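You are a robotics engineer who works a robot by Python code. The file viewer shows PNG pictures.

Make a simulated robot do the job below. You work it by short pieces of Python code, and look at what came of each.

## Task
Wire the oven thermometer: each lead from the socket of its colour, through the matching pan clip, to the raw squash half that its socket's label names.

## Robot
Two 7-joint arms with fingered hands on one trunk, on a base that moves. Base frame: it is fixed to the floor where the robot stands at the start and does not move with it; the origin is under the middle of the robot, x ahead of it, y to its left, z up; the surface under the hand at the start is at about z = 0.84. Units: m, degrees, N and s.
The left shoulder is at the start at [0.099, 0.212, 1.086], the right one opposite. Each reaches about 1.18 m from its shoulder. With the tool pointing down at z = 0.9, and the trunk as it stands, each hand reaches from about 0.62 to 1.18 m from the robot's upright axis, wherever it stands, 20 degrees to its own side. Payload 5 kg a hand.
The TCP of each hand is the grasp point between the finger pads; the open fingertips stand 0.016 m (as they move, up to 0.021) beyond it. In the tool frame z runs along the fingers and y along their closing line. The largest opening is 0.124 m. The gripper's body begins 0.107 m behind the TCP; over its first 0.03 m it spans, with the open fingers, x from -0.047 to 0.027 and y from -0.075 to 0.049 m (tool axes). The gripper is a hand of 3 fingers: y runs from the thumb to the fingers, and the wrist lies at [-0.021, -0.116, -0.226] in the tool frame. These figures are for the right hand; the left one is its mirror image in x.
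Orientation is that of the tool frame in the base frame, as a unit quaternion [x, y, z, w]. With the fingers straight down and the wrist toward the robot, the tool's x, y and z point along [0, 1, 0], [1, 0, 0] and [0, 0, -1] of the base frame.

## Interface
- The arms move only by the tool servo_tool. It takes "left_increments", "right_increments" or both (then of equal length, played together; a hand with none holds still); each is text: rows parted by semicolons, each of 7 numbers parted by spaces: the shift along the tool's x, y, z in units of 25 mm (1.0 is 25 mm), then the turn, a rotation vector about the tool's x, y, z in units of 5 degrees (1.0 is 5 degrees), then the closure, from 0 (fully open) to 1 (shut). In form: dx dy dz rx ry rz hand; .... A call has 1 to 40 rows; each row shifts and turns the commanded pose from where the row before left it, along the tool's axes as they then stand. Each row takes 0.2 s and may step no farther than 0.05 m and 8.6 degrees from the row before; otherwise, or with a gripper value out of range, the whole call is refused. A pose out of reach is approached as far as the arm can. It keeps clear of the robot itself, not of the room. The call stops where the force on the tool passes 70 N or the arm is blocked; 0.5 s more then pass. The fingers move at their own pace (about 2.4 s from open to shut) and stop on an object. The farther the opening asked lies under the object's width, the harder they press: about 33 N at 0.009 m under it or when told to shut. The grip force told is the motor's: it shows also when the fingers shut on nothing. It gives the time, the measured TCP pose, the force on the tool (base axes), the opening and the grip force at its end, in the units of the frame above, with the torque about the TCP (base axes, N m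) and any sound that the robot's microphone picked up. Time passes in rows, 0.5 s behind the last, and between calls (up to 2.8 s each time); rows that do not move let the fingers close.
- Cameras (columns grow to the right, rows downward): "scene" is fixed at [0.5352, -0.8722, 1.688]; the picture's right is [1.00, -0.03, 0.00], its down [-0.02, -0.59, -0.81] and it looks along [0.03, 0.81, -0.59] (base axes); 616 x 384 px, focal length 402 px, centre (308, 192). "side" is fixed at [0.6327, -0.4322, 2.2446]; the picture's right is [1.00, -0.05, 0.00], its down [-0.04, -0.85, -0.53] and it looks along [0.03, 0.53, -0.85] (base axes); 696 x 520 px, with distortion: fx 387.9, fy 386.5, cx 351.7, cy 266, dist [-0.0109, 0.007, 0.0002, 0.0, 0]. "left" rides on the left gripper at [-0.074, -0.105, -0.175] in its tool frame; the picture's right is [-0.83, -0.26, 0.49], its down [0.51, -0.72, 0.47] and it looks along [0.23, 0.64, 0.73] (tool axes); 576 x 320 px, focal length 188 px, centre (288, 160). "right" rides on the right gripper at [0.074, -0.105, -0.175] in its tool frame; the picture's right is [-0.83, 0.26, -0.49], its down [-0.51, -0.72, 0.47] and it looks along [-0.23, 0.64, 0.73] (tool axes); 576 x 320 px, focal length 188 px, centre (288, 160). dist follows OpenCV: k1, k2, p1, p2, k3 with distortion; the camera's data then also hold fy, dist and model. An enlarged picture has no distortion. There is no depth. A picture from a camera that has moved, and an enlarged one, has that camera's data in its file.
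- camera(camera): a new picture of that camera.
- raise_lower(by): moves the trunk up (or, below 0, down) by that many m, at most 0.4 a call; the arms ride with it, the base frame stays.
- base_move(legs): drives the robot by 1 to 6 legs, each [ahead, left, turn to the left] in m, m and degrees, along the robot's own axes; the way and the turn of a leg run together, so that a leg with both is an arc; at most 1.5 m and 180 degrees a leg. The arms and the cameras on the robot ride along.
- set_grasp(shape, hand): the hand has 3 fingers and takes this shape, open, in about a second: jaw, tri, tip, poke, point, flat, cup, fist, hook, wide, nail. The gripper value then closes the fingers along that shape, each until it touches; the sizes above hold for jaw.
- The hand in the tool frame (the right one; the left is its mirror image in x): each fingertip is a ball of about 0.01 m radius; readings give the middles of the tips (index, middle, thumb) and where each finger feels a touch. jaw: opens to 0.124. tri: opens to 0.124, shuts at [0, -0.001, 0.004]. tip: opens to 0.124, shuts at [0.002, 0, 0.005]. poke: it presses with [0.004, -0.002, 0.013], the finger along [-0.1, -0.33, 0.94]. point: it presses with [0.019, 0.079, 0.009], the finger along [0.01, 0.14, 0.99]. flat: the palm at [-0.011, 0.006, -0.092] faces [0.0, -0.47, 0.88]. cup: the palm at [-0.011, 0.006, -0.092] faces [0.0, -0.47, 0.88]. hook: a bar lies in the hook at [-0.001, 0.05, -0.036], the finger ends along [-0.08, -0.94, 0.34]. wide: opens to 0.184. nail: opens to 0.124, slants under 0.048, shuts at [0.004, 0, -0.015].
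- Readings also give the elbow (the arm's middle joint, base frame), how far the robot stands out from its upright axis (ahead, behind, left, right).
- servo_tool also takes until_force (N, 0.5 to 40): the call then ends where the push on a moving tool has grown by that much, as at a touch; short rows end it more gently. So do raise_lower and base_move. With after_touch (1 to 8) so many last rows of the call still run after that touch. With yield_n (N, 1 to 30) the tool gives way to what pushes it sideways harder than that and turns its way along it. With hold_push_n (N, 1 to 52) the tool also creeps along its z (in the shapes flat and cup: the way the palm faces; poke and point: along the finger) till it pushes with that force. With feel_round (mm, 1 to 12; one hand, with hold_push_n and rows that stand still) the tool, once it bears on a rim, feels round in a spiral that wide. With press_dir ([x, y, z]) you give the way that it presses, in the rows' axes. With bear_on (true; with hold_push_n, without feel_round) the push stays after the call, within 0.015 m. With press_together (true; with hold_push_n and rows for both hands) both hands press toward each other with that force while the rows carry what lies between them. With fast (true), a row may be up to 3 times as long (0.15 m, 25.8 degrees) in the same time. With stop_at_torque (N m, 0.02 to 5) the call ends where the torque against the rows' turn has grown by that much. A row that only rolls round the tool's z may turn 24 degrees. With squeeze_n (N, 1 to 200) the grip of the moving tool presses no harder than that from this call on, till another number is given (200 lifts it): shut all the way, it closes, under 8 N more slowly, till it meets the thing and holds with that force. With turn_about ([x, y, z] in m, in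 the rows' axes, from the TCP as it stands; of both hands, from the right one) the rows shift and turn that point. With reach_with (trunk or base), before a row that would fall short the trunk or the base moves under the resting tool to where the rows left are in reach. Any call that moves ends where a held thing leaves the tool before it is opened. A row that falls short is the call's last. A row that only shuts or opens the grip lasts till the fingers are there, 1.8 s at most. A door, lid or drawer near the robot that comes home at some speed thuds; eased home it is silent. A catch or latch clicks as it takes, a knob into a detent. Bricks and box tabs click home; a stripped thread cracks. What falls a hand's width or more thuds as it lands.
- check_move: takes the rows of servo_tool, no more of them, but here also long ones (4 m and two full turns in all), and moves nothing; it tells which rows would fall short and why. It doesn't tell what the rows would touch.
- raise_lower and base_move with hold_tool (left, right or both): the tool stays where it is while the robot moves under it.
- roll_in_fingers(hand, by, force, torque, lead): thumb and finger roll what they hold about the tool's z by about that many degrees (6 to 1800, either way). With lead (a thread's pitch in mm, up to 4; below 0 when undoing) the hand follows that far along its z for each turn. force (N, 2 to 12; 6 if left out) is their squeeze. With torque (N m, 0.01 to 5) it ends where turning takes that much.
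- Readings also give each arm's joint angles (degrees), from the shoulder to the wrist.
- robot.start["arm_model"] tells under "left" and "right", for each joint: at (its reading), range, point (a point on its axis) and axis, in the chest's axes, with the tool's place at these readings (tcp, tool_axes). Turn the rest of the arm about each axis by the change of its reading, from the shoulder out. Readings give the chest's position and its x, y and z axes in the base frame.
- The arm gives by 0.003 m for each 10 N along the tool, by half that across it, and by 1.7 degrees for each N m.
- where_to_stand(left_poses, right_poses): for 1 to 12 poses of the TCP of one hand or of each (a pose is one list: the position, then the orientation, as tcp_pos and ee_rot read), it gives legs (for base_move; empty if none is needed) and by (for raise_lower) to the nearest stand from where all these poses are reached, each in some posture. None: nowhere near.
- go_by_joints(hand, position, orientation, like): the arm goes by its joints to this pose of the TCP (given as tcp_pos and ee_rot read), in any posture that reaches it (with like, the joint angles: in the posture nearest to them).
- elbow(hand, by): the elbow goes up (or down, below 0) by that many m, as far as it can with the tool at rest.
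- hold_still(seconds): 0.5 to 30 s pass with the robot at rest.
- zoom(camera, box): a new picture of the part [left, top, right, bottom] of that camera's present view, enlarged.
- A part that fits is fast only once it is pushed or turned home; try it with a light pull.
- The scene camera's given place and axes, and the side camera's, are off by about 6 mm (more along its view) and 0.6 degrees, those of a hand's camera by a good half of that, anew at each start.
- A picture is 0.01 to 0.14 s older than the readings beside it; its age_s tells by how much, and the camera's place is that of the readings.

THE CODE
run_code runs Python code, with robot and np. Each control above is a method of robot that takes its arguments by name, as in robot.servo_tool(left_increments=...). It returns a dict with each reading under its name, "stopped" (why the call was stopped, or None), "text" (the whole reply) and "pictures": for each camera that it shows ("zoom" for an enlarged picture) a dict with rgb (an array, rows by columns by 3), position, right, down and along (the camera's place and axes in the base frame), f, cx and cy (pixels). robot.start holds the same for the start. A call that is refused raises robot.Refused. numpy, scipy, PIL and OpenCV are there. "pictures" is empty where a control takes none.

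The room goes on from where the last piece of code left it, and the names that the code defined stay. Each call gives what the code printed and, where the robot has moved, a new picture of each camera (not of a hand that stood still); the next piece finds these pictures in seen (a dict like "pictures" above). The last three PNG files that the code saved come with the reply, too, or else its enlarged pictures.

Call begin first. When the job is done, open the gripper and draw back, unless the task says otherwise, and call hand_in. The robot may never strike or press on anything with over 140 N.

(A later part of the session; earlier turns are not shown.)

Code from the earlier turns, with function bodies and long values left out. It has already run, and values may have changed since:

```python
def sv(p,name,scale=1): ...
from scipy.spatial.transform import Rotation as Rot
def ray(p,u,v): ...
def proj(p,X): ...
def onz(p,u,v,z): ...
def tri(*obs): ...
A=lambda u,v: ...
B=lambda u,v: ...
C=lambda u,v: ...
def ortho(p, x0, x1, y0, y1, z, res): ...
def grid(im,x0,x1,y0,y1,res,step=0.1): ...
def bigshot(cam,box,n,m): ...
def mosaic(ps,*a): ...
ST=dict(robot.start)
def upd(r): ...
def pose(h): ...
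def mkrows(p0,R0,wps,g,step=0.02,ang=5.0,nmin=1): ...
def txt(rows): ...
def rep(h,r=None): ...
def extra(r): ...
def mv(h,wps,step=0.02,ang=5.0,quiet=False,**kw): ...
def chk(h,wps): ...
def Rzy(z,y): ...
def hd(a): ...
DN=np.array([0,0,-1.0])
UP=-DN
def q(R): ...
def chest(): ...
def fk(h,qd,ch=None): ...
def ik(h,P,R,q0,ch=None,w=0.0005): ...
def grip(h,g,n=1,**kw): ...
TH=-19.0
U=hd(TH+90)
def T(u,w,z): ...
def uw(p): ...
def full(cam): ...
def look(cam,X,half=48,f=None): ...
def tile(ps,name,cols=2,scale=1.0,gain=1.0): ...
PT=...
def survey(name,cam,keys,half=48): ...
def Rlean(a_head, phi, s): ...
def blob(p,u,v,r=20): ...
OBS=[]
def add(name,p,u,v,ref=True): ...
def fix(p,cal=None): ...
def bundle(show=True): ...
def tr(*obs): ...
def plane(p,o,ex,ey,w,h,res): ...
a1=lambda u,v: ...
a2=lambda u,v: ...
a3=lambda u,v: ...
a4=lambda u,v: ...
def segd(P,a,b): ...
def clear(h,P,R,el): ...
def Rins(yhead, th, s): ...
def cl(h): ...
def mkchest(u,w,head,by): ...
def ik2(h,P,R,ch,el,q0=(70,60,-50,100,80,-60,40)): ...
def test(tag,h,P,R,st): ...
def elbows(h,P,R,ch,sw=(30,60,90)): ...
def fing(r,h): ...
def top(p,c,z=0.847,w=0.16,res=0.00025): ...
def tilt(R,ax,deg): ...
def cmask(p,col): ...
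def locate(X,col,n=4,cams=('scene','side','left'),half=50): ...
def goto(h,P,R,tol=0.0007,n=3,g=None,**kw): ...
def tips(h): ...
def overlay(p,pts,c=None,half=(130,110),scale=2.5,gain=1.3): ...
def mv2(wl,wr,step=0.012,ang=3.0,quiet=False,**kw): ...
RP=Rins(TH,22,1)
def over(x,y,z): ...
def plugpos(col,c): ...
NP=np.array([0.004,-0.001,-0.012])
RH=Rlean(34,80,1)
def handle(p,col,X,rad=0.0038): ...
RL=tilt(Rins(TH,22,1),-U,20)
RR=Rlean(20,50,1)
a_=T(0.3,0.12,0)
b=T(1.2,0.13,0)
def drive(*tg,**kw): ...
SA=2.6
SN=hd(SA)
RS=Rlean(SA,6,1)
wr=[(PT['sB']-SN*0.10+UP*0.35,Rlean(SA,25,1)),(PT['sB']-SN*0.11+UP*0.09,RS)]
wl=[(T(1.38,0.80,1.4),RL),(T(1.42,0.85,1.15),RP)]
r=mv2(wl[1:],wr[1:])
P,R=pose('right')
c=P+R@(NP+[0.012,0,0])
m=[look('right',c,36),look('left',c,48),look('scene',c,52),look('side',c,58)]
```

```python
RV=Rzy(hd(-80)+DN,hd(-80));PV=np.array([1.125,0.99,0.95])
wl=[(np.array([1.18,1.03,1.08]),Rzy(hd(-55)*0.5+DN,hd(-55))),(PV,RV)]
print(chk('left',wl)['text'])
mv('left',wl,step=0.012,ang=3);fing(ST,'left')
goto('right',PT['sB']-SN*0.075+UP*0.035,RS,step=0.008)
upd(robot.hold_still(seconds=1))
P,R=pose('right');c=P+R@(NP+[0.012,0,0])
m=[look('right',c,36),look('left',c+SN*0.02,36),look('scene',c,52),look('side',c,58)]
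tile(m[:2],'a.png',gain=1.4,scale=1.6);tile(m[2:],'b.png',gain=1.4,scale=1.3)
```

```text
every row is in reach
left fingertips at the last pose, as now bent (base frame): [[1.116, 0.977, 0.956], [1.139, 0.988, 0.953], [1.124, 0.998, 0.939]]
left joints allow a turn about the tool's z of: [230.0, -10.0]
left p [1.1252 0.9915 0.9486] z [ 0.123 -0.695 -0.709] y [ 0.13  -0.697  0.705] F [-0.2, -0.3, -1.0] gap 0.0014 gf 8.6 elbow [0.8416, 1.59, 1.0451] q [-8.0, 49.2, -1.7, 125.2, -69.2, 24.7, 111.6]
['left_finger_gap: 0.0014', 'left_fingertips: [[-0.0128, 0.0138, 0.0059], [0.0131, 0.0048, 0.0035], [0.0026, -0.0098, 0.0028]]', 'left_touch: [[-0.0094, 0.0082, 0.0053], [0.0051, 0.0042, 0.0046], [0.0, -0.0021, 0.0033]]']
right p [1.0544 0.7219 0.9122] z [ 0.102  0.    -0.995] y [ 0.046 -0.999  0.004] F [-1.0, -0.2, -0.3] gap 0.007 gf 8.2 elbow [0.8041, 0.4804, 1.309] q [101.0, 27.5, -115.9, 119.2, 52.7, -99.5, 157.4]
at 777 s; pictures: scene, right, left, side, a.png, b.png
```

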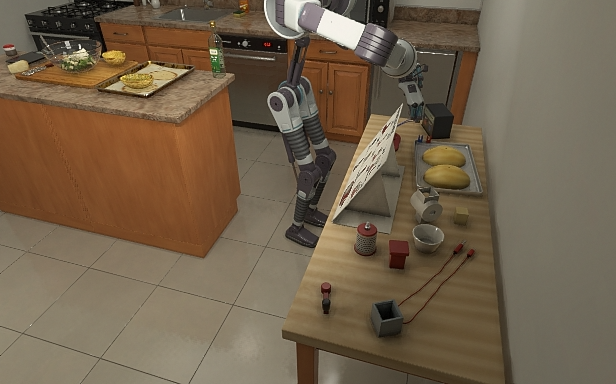

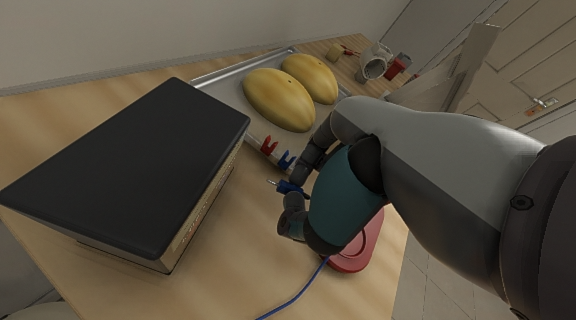

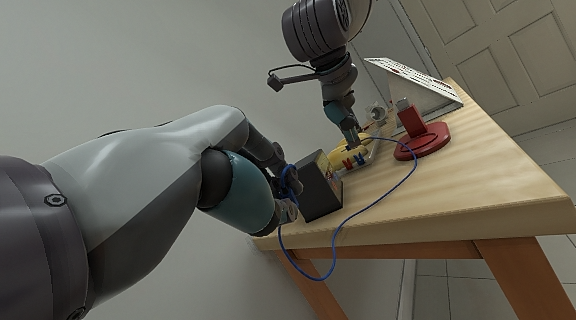

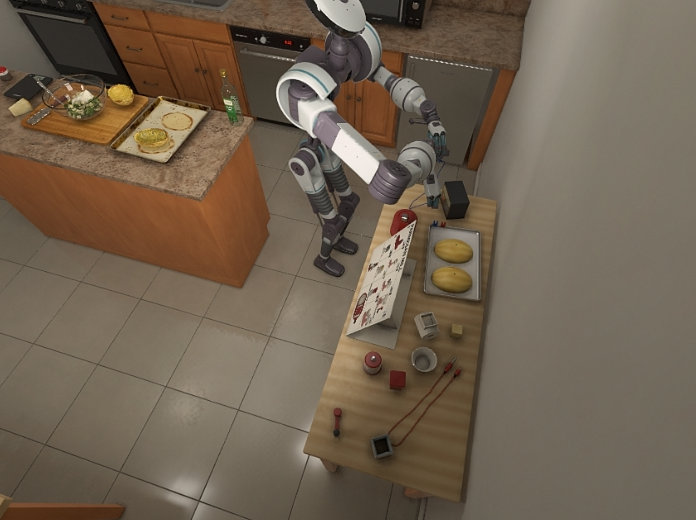

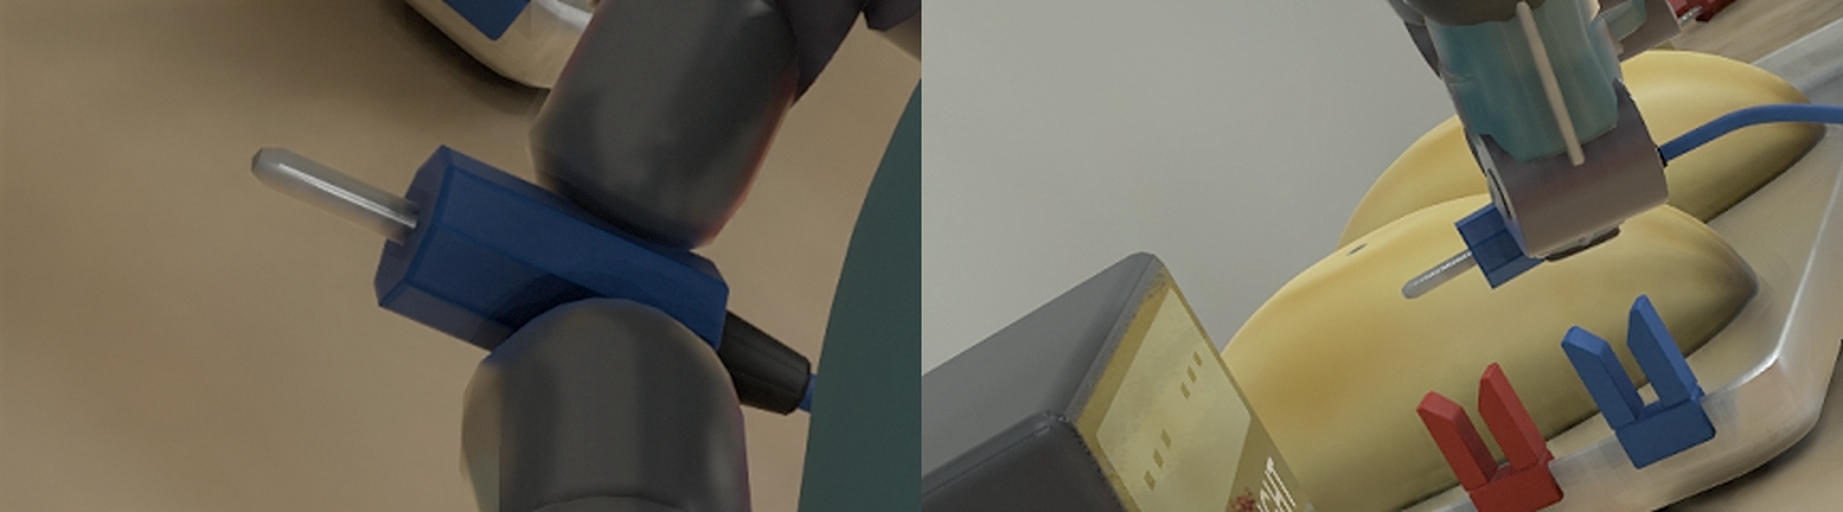

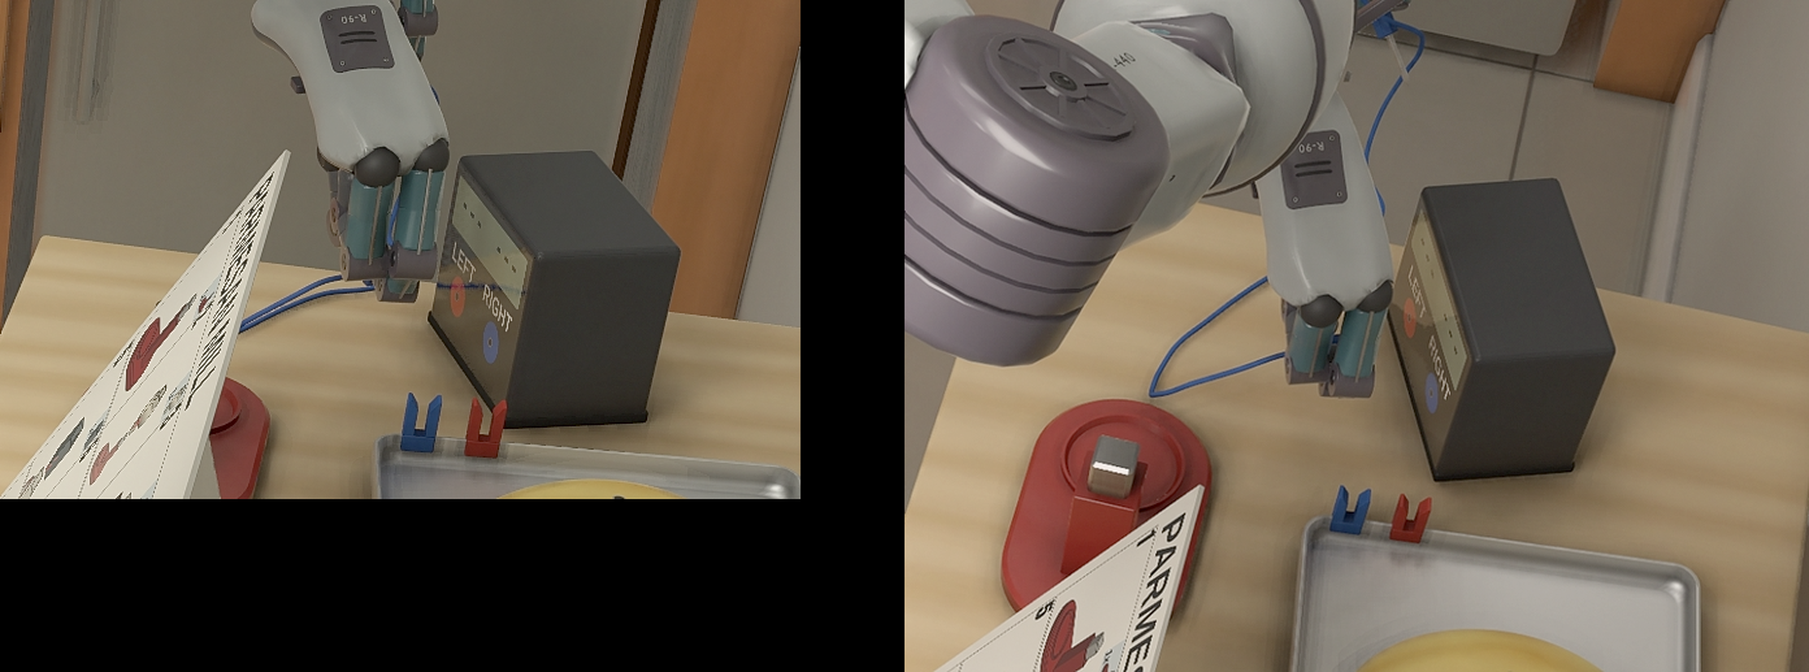

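```python
r_=lambda u,v:(m[0],u/1.6,v/1.6);l_=lambda u,v:(m[1],u/1.6-576,v/1.6)
tip,e1=tr(r_(254,159),l_(1403,293));base,e2=tr(r_(413,226),l_(1478,256));Jg,e3=tr(r_(803,389),l_(1661,156))
P,R=pose('right')
print(tip,e1,base,e2,Jg,e3)
ax=(tip-Jg)/np.linalg.norm(tip-Jg);print('len',np.linalg.norm(tip-Jg),np.linalg.norm(tip-base),'axis',ax,'heading',np.degrees(np.arctan2(ax[1],ax[0])),'pitch',np.degrees(np.arcsin(ax[2])))
tipT=R.T@(tip-P);axT=R.T@ax;print(tipT,axT,R.T@(base-P),R.T@(Jg-P))
pl=look('left',PT['sock'],36);print(proj(fix(pl),PT['sB']),proj(fix(pl),PT['sR']))
tile([overlay(pl,[(PT['sB'],0),(PT['sR'],0)],c=PT['sock'],half=(160,130),scale=3)[0]],'a.png',cols=1)
```

```text
[1.0873 0.7274 0.9217] [0.7 0.7] [1.0731 0.7253 0.9209] [0.7 0.7] [1.0376 0.7214 0.9211] [1.6 1.6]
len 0.05009764811071359 0.014436575581141474 axis [0.9925 0.1211 0.0132] heading 6.9585765177622765 pitch 0.7549648120094483
[ 0.034  -0.004  -0.0061] [ 0.9932 -0.0754  0.0883] [ 0.0197 -0.0025 -0.0067] [-0.0157 -0.0002 -0.0105]
[278.532  144.3375] [270.3996 215.9453]
at 777 s; pictures: a.png
```

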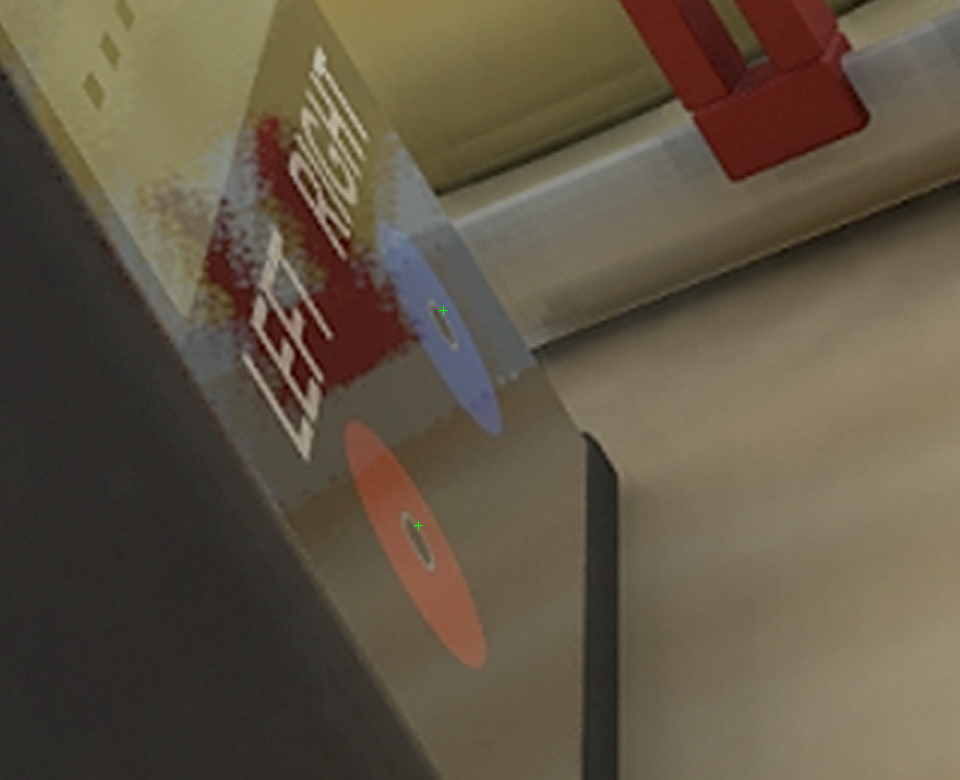

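```python
ov=overlay(pl,[(PT['sB'],0)],c=PT['sock'],half=(160,130),scale=3)[1]
add('sB',*ov(442,325),False);add('sR',*ov(418,541),False)
for nm,a_,b_ in(('t1',r_(254,159),l_(1403,293)),('t2',r_(413,226),l_(1478,256))):
    add(nm,*a_,False);add(nm,*b_,False)
bundle(False)
tip,e1=tr(r_(254,159),l_(1403,293));Jg,e3=tr(r_(803,389),l_(1661,156));print(e1,e3)
ax=(tip-Jg)/np.linalg.norm(tip-Jg);tipT=R.T@(tip-P);axT=R.T@ax;print(tipT,axT)
def align(R,axT,d):
    a=R@axT;v=np.cross(a,d);s=np.linalg.norm(v)
    return R if s<1e-9 else Rot.from_rotvec(v/s*np.arcsin(s)).as_matrix()@R
RS2=align(R,axT,SN);print(RS2)
def tipto(h,Xt,R,tT,**kw): return goto(h,Xt-R@tT,R,**kw)
tipto('right',PT['sB']-SN*0.035+UP*0.02,RS2,tipT,step=0.006)
r=mv('right',[(PT['sB']-SN*0.02-RS2@tipT,RS2),(PT['sB']-SN*0.007-RS2@tipT,RS2)],step=0.003,until_force=2)
upd(robot.hold_still(seconds=0.6));P,R=pose('right')
m=[look('right',P+R@tipT,36),look('left',PT['sB'],30)]
pts=[(PT['sB'],0),(P+R@tipT,0)]
tile([overlay(m[0],pts,half=(200,150),scale=2)[0],overlay(m[1],pts,half=(133,100),scale=3)[0]],'a.png')
print(P+R@tipT-PT['sB'])
```

```text
left [-0.4 -2.2  3. ] [0.18 0.08 0.11] +- [0.8 0.8 0.8]
right [-2.3  4.   2.7] [-0.12  0.19 -0.26] +- [0.6 1.  1. ]
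scene [-4.   0.4 -0.6] [0.34 0.04 0.22] +- [2.3 2.5 3.1]
side [ 4.7  0.3 -0.2] [ 0.09 -0.02  0.05] +- [3.9 3.6 2.2]
bgJ [ 0.8938 -0.2814  0.848 ] [1.  0.7 2.2]
bgT [ 0.9345 -0.3084  0.8496] [1.2 0.7 2. ]
bpJ [ 0.9004 -0.2453  0.8472] [1.  0.8 2. ]
bpT [ 0.9699 -0.2911  0.8495] [1.3 0.9 2.1]
hL [1.1272 0.5003 0.8996] [0.5 0.6 0.8]
hR [1.0928 0.3573 0.8998] [0.5 0.6 0.9]
hang1 [ 0.6106 -0.1159  1.0334] [0.6 1.1 1. ]
sB [1.1285 0.7249 0.8752] [0.4 0.6 0.7]
sR [1.1258 0.7847 0.8753] [0.5 0.6 0.7]
t1 [1.0869 0.7275 0.9218] [0.7 1.3 1.2]
t2 [1.0727 0.7253 0.921 ] [0.7 1.3 1.2]
[0.4 0.4] [1.3 1.3]
[ 0.0338 -0.0041 -0.0062] [ 0.9933 -0.0761  0.0874]
[[ 0.9957 -0.0308  0.0877]
 [-0.0304 -0.9995 -0.0056]
 [ 0.0879  0.0029 -0.9961]]
right p [1.06   0.7207 0.8852] z [ 0.086 -0.001 -0.996] y [-0.032 -0.999 -0.001] F [0.1, 0.2, -1.4] gap 0.007 gf 7.8 elbow [0.8125, 0.4862, 1.2858] q [98.1, 26.0, -115.0, 115.0, 54.0, -100.3, 159.1]
right joints allow a turn about the tool's z of: [30.0, -360.0]
right p [1.0873 0.7216 0.8665] z [ 0.084 -0.011 -0.996] y [-0.032 -0.999  0.009] F [0.0, 0.5, -0.7] gap 0.007 gf 8.2 elbow [0.8286, 0.5061, 1.2755] q [96.9, 23.3, -115.2, 109.7, 53.5, -98.8, 157.5]
[-0.0079 -0.0002  0.0004]
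at 783 s; pictures: scene, right, side, a.png
```

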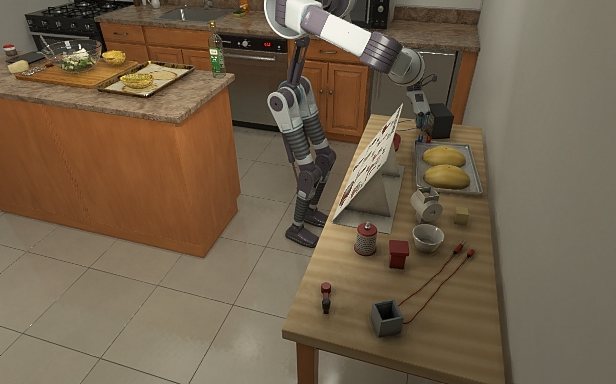

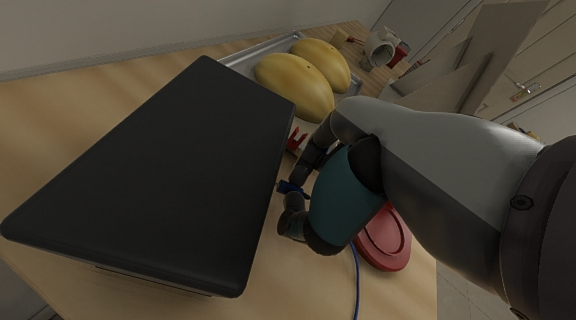

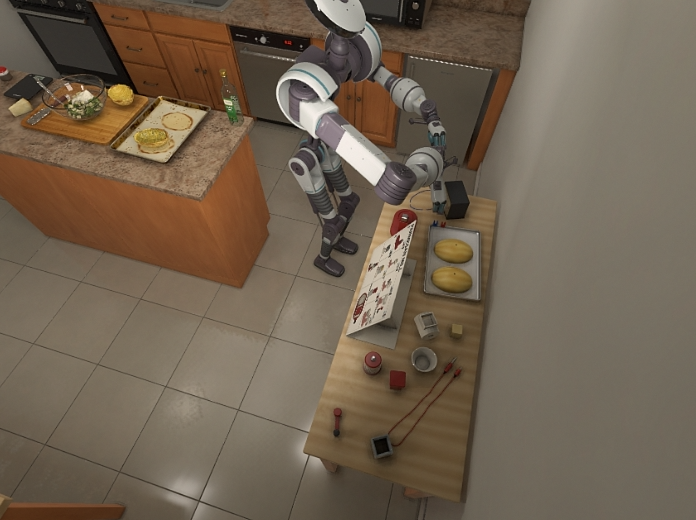

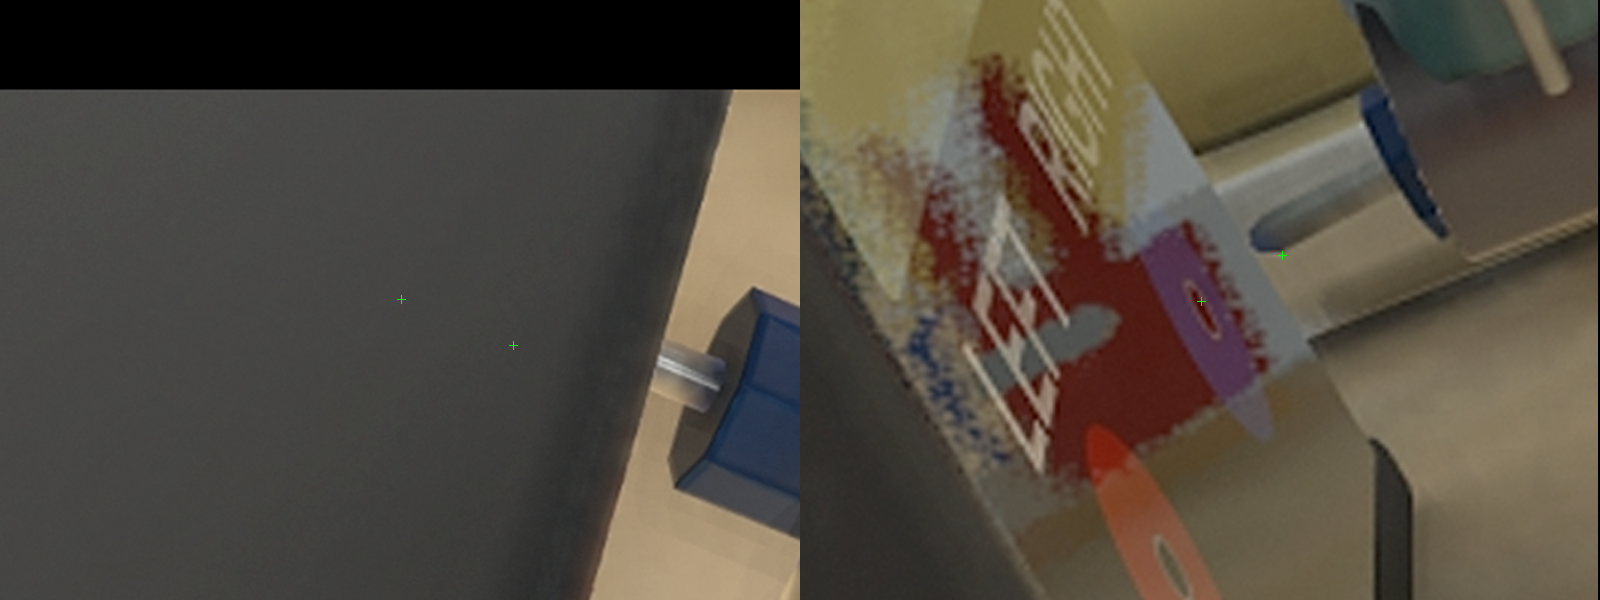

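```python
o0=overlay(m[0],pts,half=(200,150),scale=2)[1];o1=overlay(m[1],pts,half=(133,100),scale=3)[1]
base2,e=tr(o0(714,384),o1(1400-800,168));print(R.T@(base2-P),e)
p_,u_,v_=o0(714,384);print('cam ray now',(u_-p_['cx'])/p_['f'],(v_-p_['cy'])/p_['f'])
p_,u_,v_=OBS[-2][1:];print('cam ray before',(u_-p_['cx'])/p_['f'],(v_-p_['cy'])/p_['f'])
print(ST['right_fingertips'],ST.get('right_touch'))
mv('right',[(P-SN*0.02,R)],step=0.004)
upd(robot.hold_still(seconds=0.6));P,R=pose('right')
m=[look('right',P+R@(NP+[0.012,0,0]),36),look('left',PT['sB']-SN*0.02,36)]
tile(m,'a.png',gain=1.4,scale=1.6)
print(proj(fix(m[0]),P+R@tipT)*1.6,proj(fix(m[1]),P+R@tipT)*1.6+[921.6,0])
```

```text
[ 0.0217 -0.0014 -0.0092] [0.7 0.7]
cam ray now -0.04855077270013928 0.1330503415798899
cam ray before -0.04740664588445979 0.13454268090468927
[[0.0061, 0.0118, -0.0154], [-0.0138, -0.0031, -0.0711], [0.0028, -0.0154, -0.0174]] [[0.0049, 0.0045, -0.0134], None, [0.0023, -0.0088, -0.0138]]
right joints allow a turn about the tool's z of: [20.0, -130.0]
right p [1.0674 0.7203 0.8678] z [ 0.084 -0.011 -0.996] y [-0.032 -0.999  0.009] F [-0.9, 0.0, -0.1] gap 0.007 gf 8.0 elbow [0.821, 0.4974, 1.2777] q [97.5, 24.8, -116.2, 112.8, 53.0, -99.3, 159.2]
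[249.6553 156.6117] [1417.4826  249.5753]
at 785 s; pictures: scene, right, side, a.png
```

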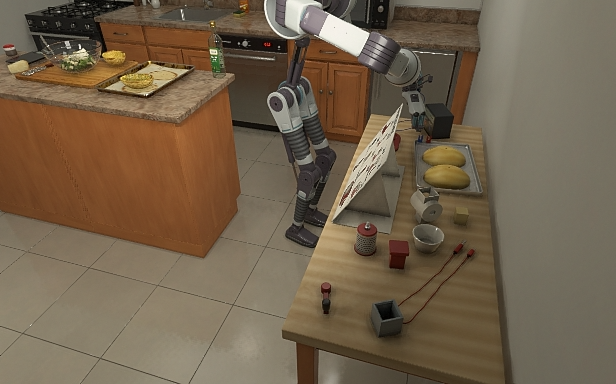

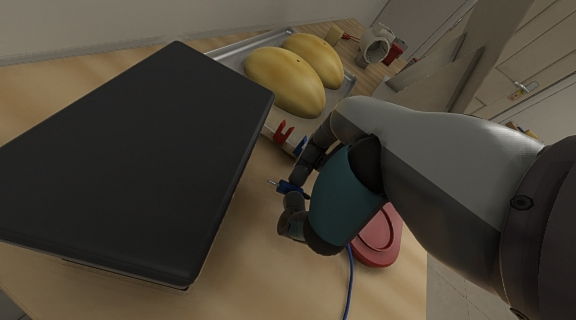

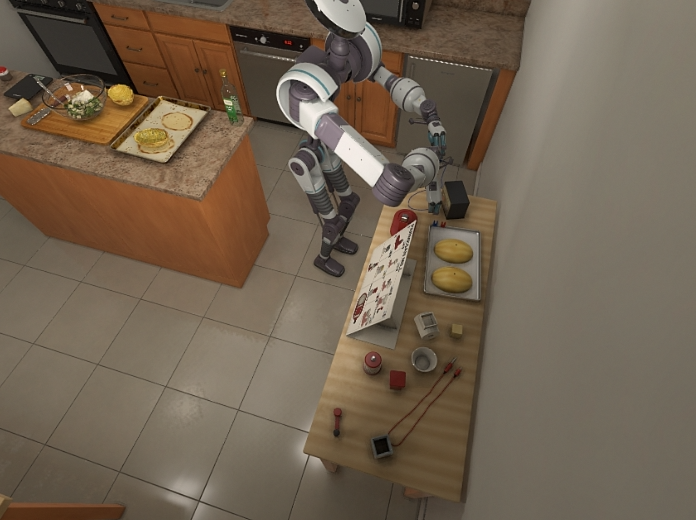

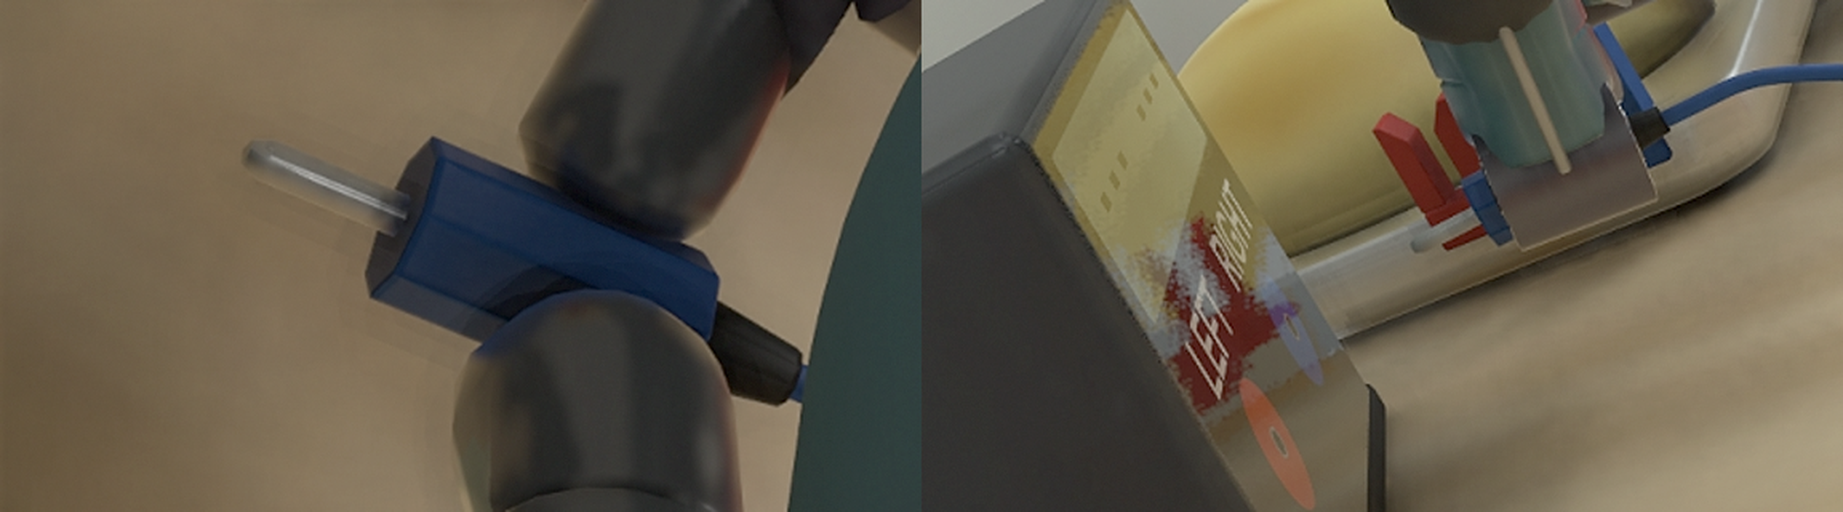

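```python
SL=hd(SA+90)
def onplane(p,u,v,X0,n):
    o,d=ray(fix(p),u,v);return o+d*((X0-o)@n)/(d@n)
def loc(v): return (np.array([v@SN,v@SL,v[2]])*1000).round(1)
r_=lambda u,v:(m[0],u/1.6,v/1.6);l_=lambda u,v:(m[1],u/1.6-576,v/1.6)
s_=onplane(*l_(1293,326),PT['sB'],SL);t_=onplane(*l_(1411,247),PT['sB'],SL);j_=onplane(*l_(1663,121),PT['sB'],SL)
print('left: tip-socket',loc(t_-s_),'J-socket',loc(j_-s_),'socket err',loc(s_-PT['sB']))
dz=(t_-s_)[2]
tr_=onplane(*r_(245,151),PT['sB']+UP*dz,UP);jr_=onplane(*r_(793,383),PT['sB']+UP*(j_-s_)[2],UP)
print('right: tip',loc(tr_-PT['sB']),'J',loc(jr_-PT['sB']))
# check the right picture's pose on the left hole
ph=look('right',PT['hL'],36);uv=proj(fix(ph),PT['hL']);print(uv);tile([overlay(ph,[(PT['hL'],0)],half=(60,40),scale=5)[0]],'a.png',cols=1)
```

```text
left: tip-socket [-26.5  -0.    3.4] J-socket [-75.9  -0.    3.4] socket err [-0.1  0.  -0.8]
right: tip [-26.6   1.    3.4] J [-77.4   0.7   3.4]
[298.094  130.8799]
at 785 s; pictures: a.png
```

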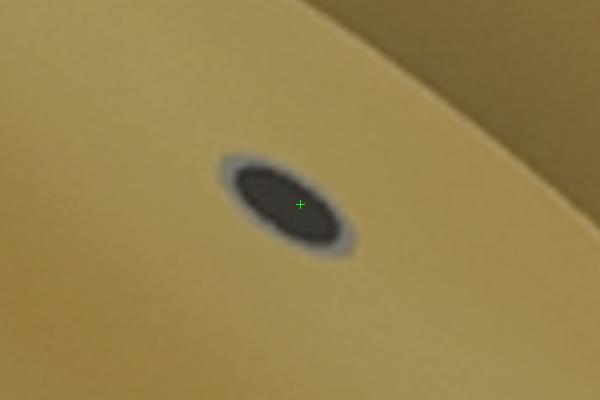

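```python
def rel(h,d,step=0.003,**kw):
    P,R=pose(h);return mv(h,[(P+np.array(d),R)],step=step,**kw)
rel('right',-UP*0.0033-SL*0.0007+SN*0.008,quiet=True)
r=rel('right',SN*0.015,until_force=2)
upd(robot.hold_still(seconds=0.6))
pl=look('left',PT['sB'],24);im,ol=overlay(pl,[(PT['sB'],0)],half=(200,130),scale=3);tile([im],'a.png',cols=1)
```

```text
right joints allow a turn about the tool's z of: [30.0, -360.0]
right p [1.0904 0.7214 0.8646] z [ 0.084 -0.011 -0.996] y [-0.032 -0.999  0.009] F [0.1, -0.8, 0.1] gap 0.007 gf 8.1 elbow [0.8314, 0.5068, 1.2753] q [97.2, 22.9, -115.7, 109.0, 53.6, -98.1, 157.5]
at 788 s; pictures: scene, right, side, a.png
```

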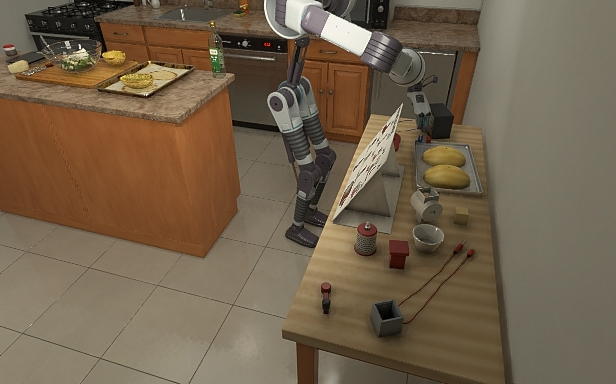

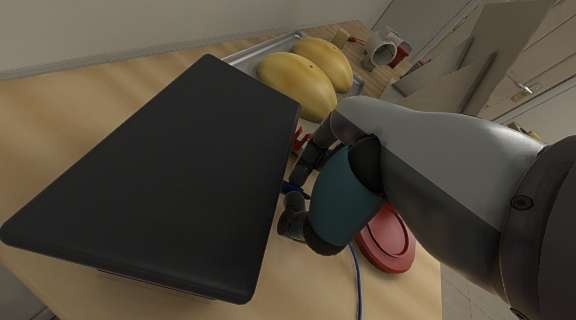

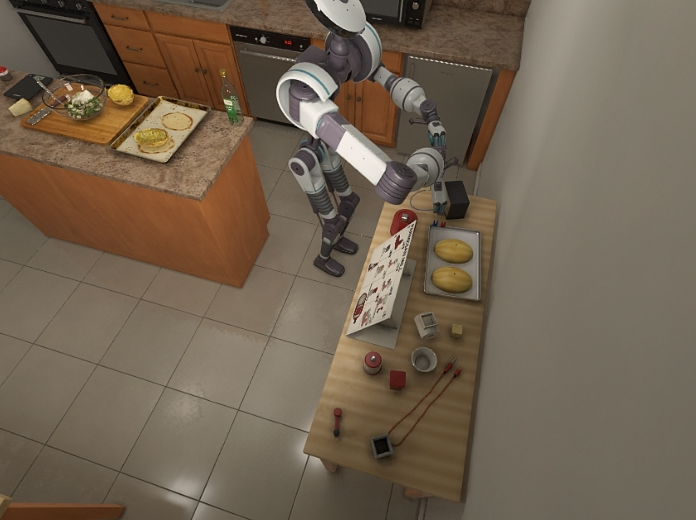

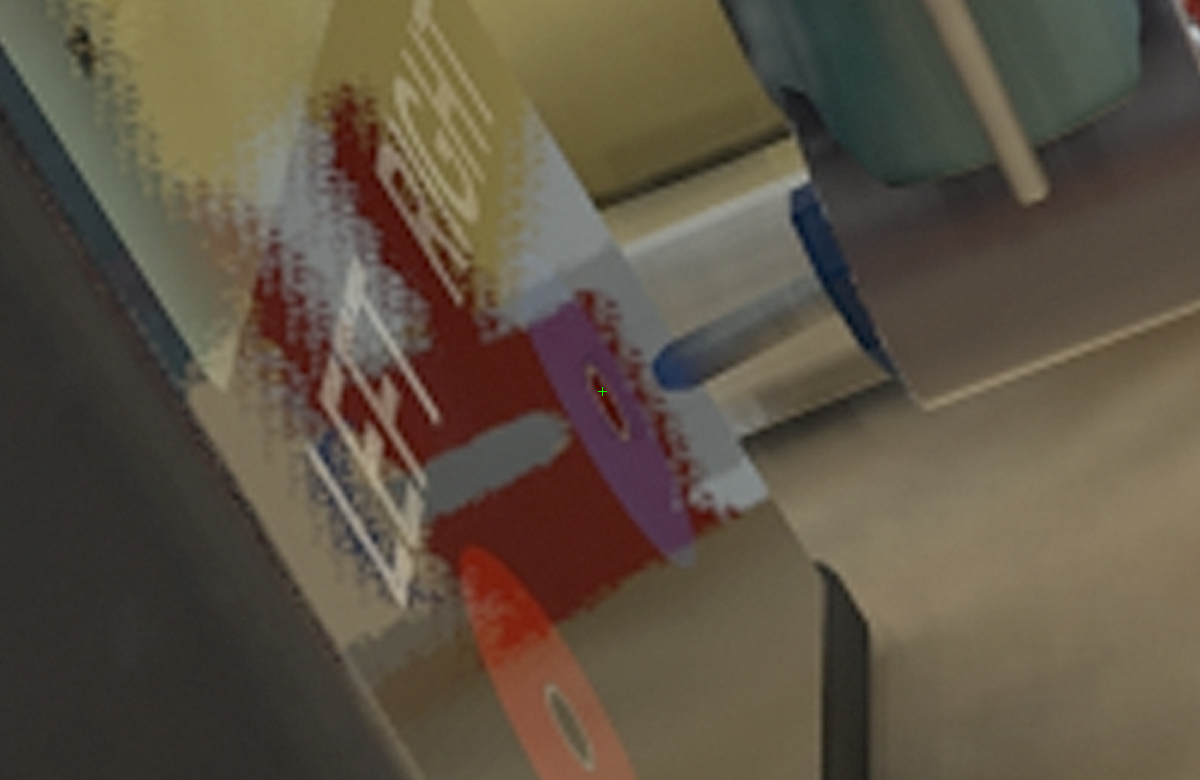

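```python
P0,_=pose('right')
r=rel('right',SN*0.019,step=0.001,until_force=4);fing(r,'right')
P,R=pose('right');print('moved',loc(P-P0))
pl=look('left',PT['sB'],24);im,ol=overlay(pl,[(PT['sB'],0)],half=(200,130),scale=2.5)
ps=look('scene',PT['sB'],52)
tile([im,ps],'a.png')
```

```text
right joints allow a turn about the tool's z of: [30.0, -360.0] | stopped in row 14 (right hand): the force on the tool changed by as much as was asked; the commanded pose now lies on the row's line, as far along as the tool got
right p [1.1029 0.7211 0.8642] z [ 0.086 -0.011 -0.996] y [-0.028 -1.     0.009] F [-2.7, -1.3, -0.1] gap 0.0064 gf 8.1 elbow [0.8368, 0.5137, 1.2768] q [97.0, 22.2, -115.1, 107.4, 53.7, -97.9, 156.5]
STOPPED stopped in row 14 (right hand): the force on the tool changed by as much as was asked; the commanded pose now lies on the row's line, as far along as the tool got
['right_finger_gap: 0.0064', 'right_fingertips: [[0.0063, 0.0126, -0.0144], [-0.0138, -0.0031, -0.0711], [0.002, -0.0156, -0.0175]]', 'right_touch: [[0.0048, 0.0049, -0.0123], -, [0.0031, -0.008, -0.0136]]']
moved [12.6 -0.9 -0.4]
at 792 s; pictures: scene, right, side, a.png
```

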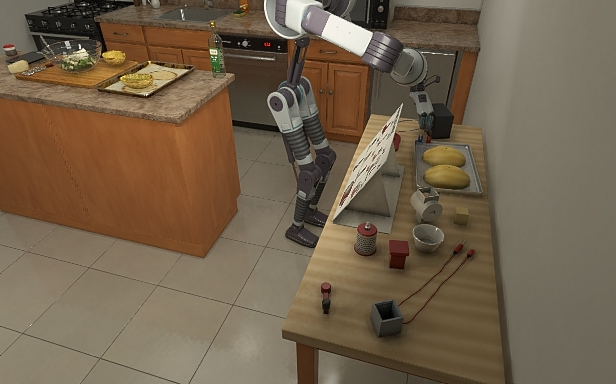

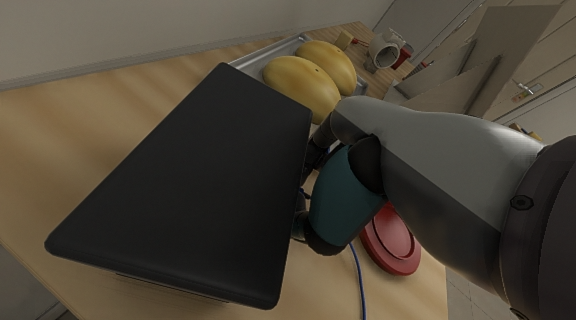

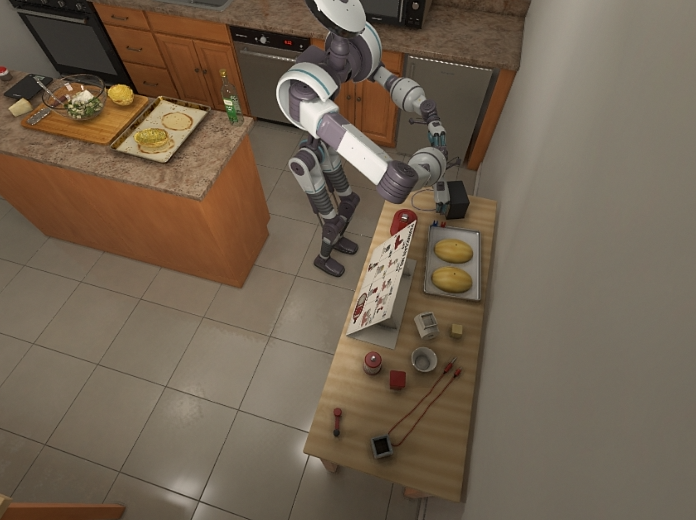

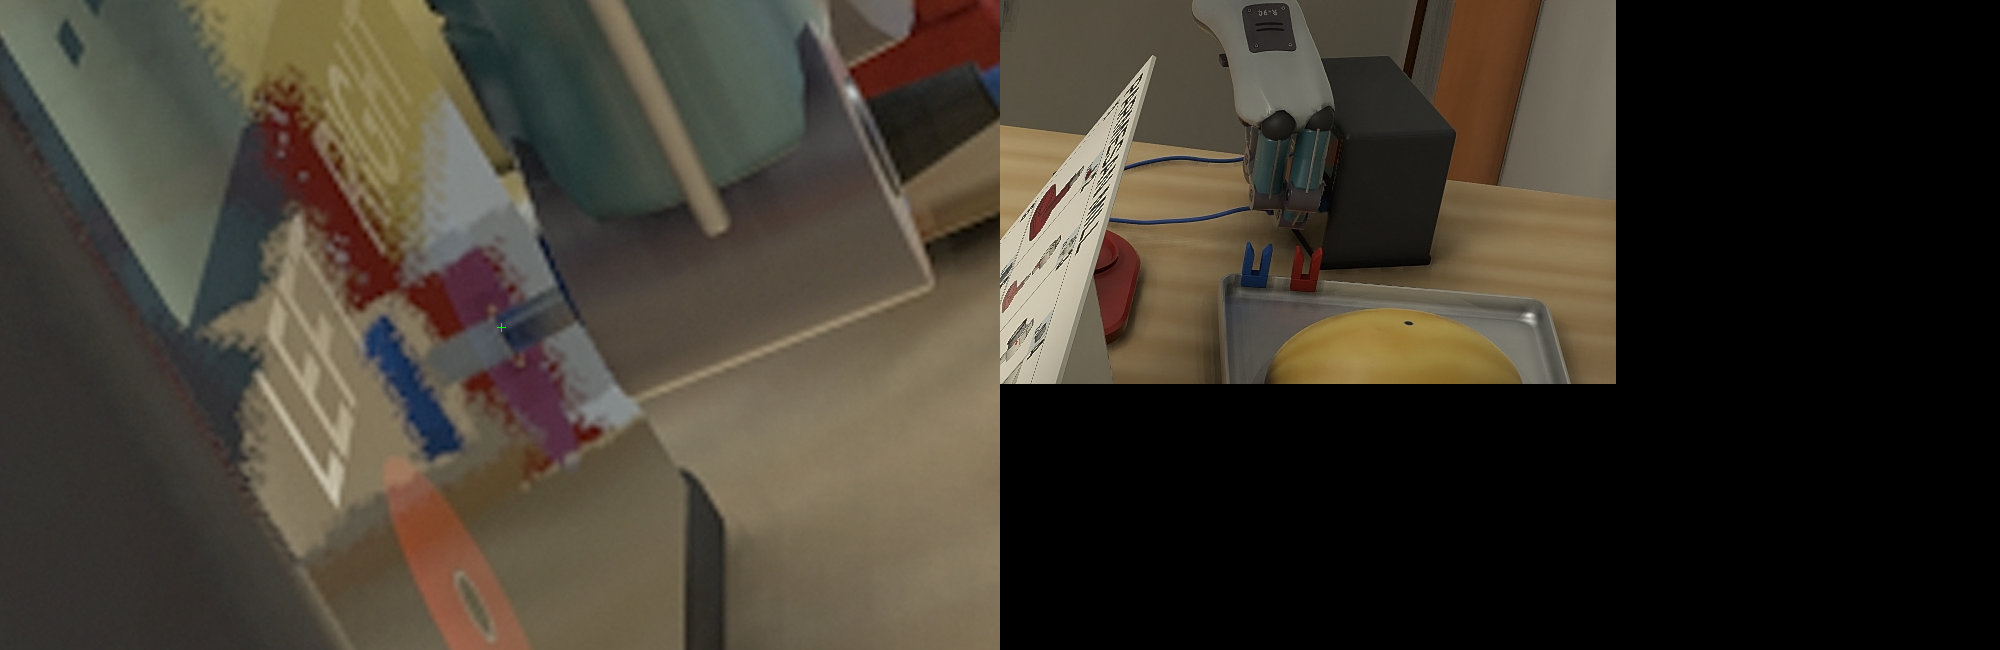

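```python
P1,_=pose('right')
r=rel('right',SN*0.009,step=0.0007,until_force=8,squeeze_n=12);fing(r,'right')
P,R=pose('right');print('moved',loc(P-P0),loc(P-P1))
pl=look('left',PT['sB'],24);im,ol=overlay(pl,[(PT['sB'],0),(PT['sR'],0)],half=(200,130),scale=2.5)
ps=look('scene',PT['sB'],52)
tile([im,ps],'a.png')
```

```text
right joints allow a turn about the tool's z of: [30.0, -360.0] | stopped in row 10 (right hand): the force on the tool changed by as much as was asked; the commanded pose now lies on the row's line, as far along as the tool got
right p [1.1042 0.7223 0.8656] z [ 0.086 -0.011 -0.996] y [-0.028 -1.     0.009] F [-4.0, 0.5, 1.2] gap 0.0059 gf 11.9 elbow [0.8374, 0.5156, 1.2744] q [96.8, 22.0, -114.9, 106.9, 53.6, -98.0, 156.2]
STOPPED stopped in row 10 (right hand): the force on the tool changed by as much as was asked; the commanded pose now lies on the row's line, as far along as the tool got
['right_finger_gap: 0.0059', 'right_fingertips: [[0.0074, 0.0116, -0.014], [-0.0138, -0.0031, -0.0711], [0.0022, -0.0153, -0.017]]', 'right_touch: [[0.0056, 0.0052, -0.013], -, [0.0032, -0.0083, -0.0128]]']
moved [13.9  0.3  1. ] [1.4 1.1 1.4]
at 794 s; pictures: scene, side, a.png
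```

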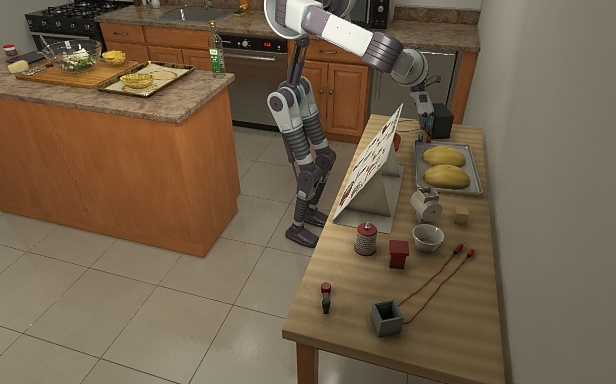

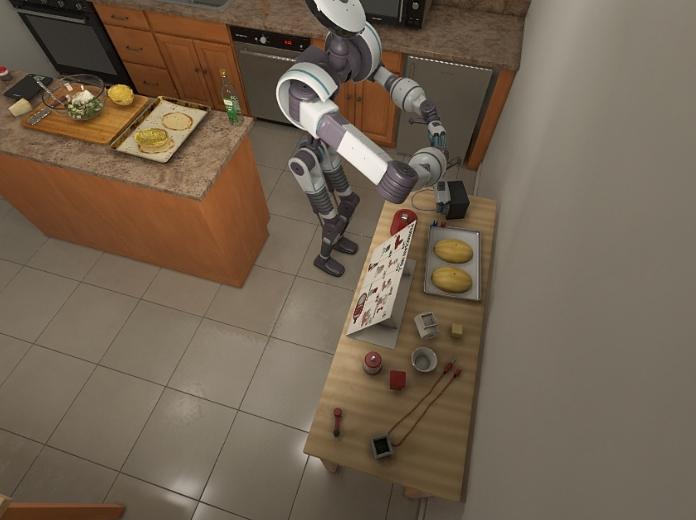

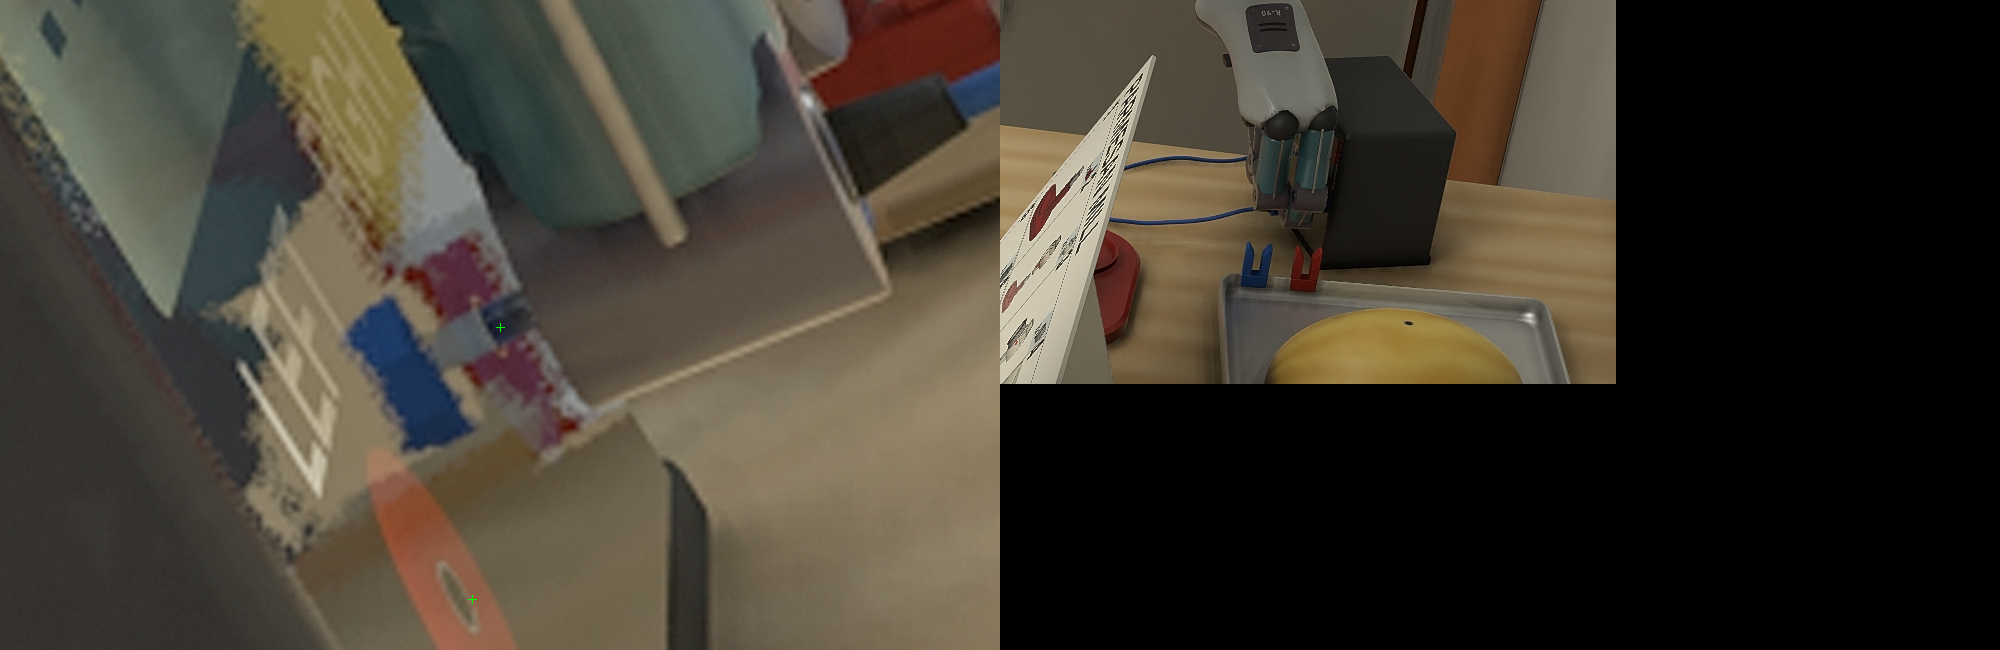

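```python
r=upd(robot.hold_still(seconds=1.5));print(ST['right_force'],ST['right_torque']);extra(r)
print([l for l in r['text'].split('\n') if 'mean' in l])
pl=look('left',PT['sB']+UP*0.04,60);pr=look('right',PT['sB']+UP*0.07,70)
tile([pl,pr],'a.png',gain=1.5,scale=1.6)
```

```text
[-4.1, 0.1, 1.0] [-0.01, -0.07, 0.03]
['left_mean force: [-0.08, -0.09, -0.02]', 'right_mean force: [-5.06, 0.35, 1.14]']
at 796 s; pictures: scene, side, a.png
```

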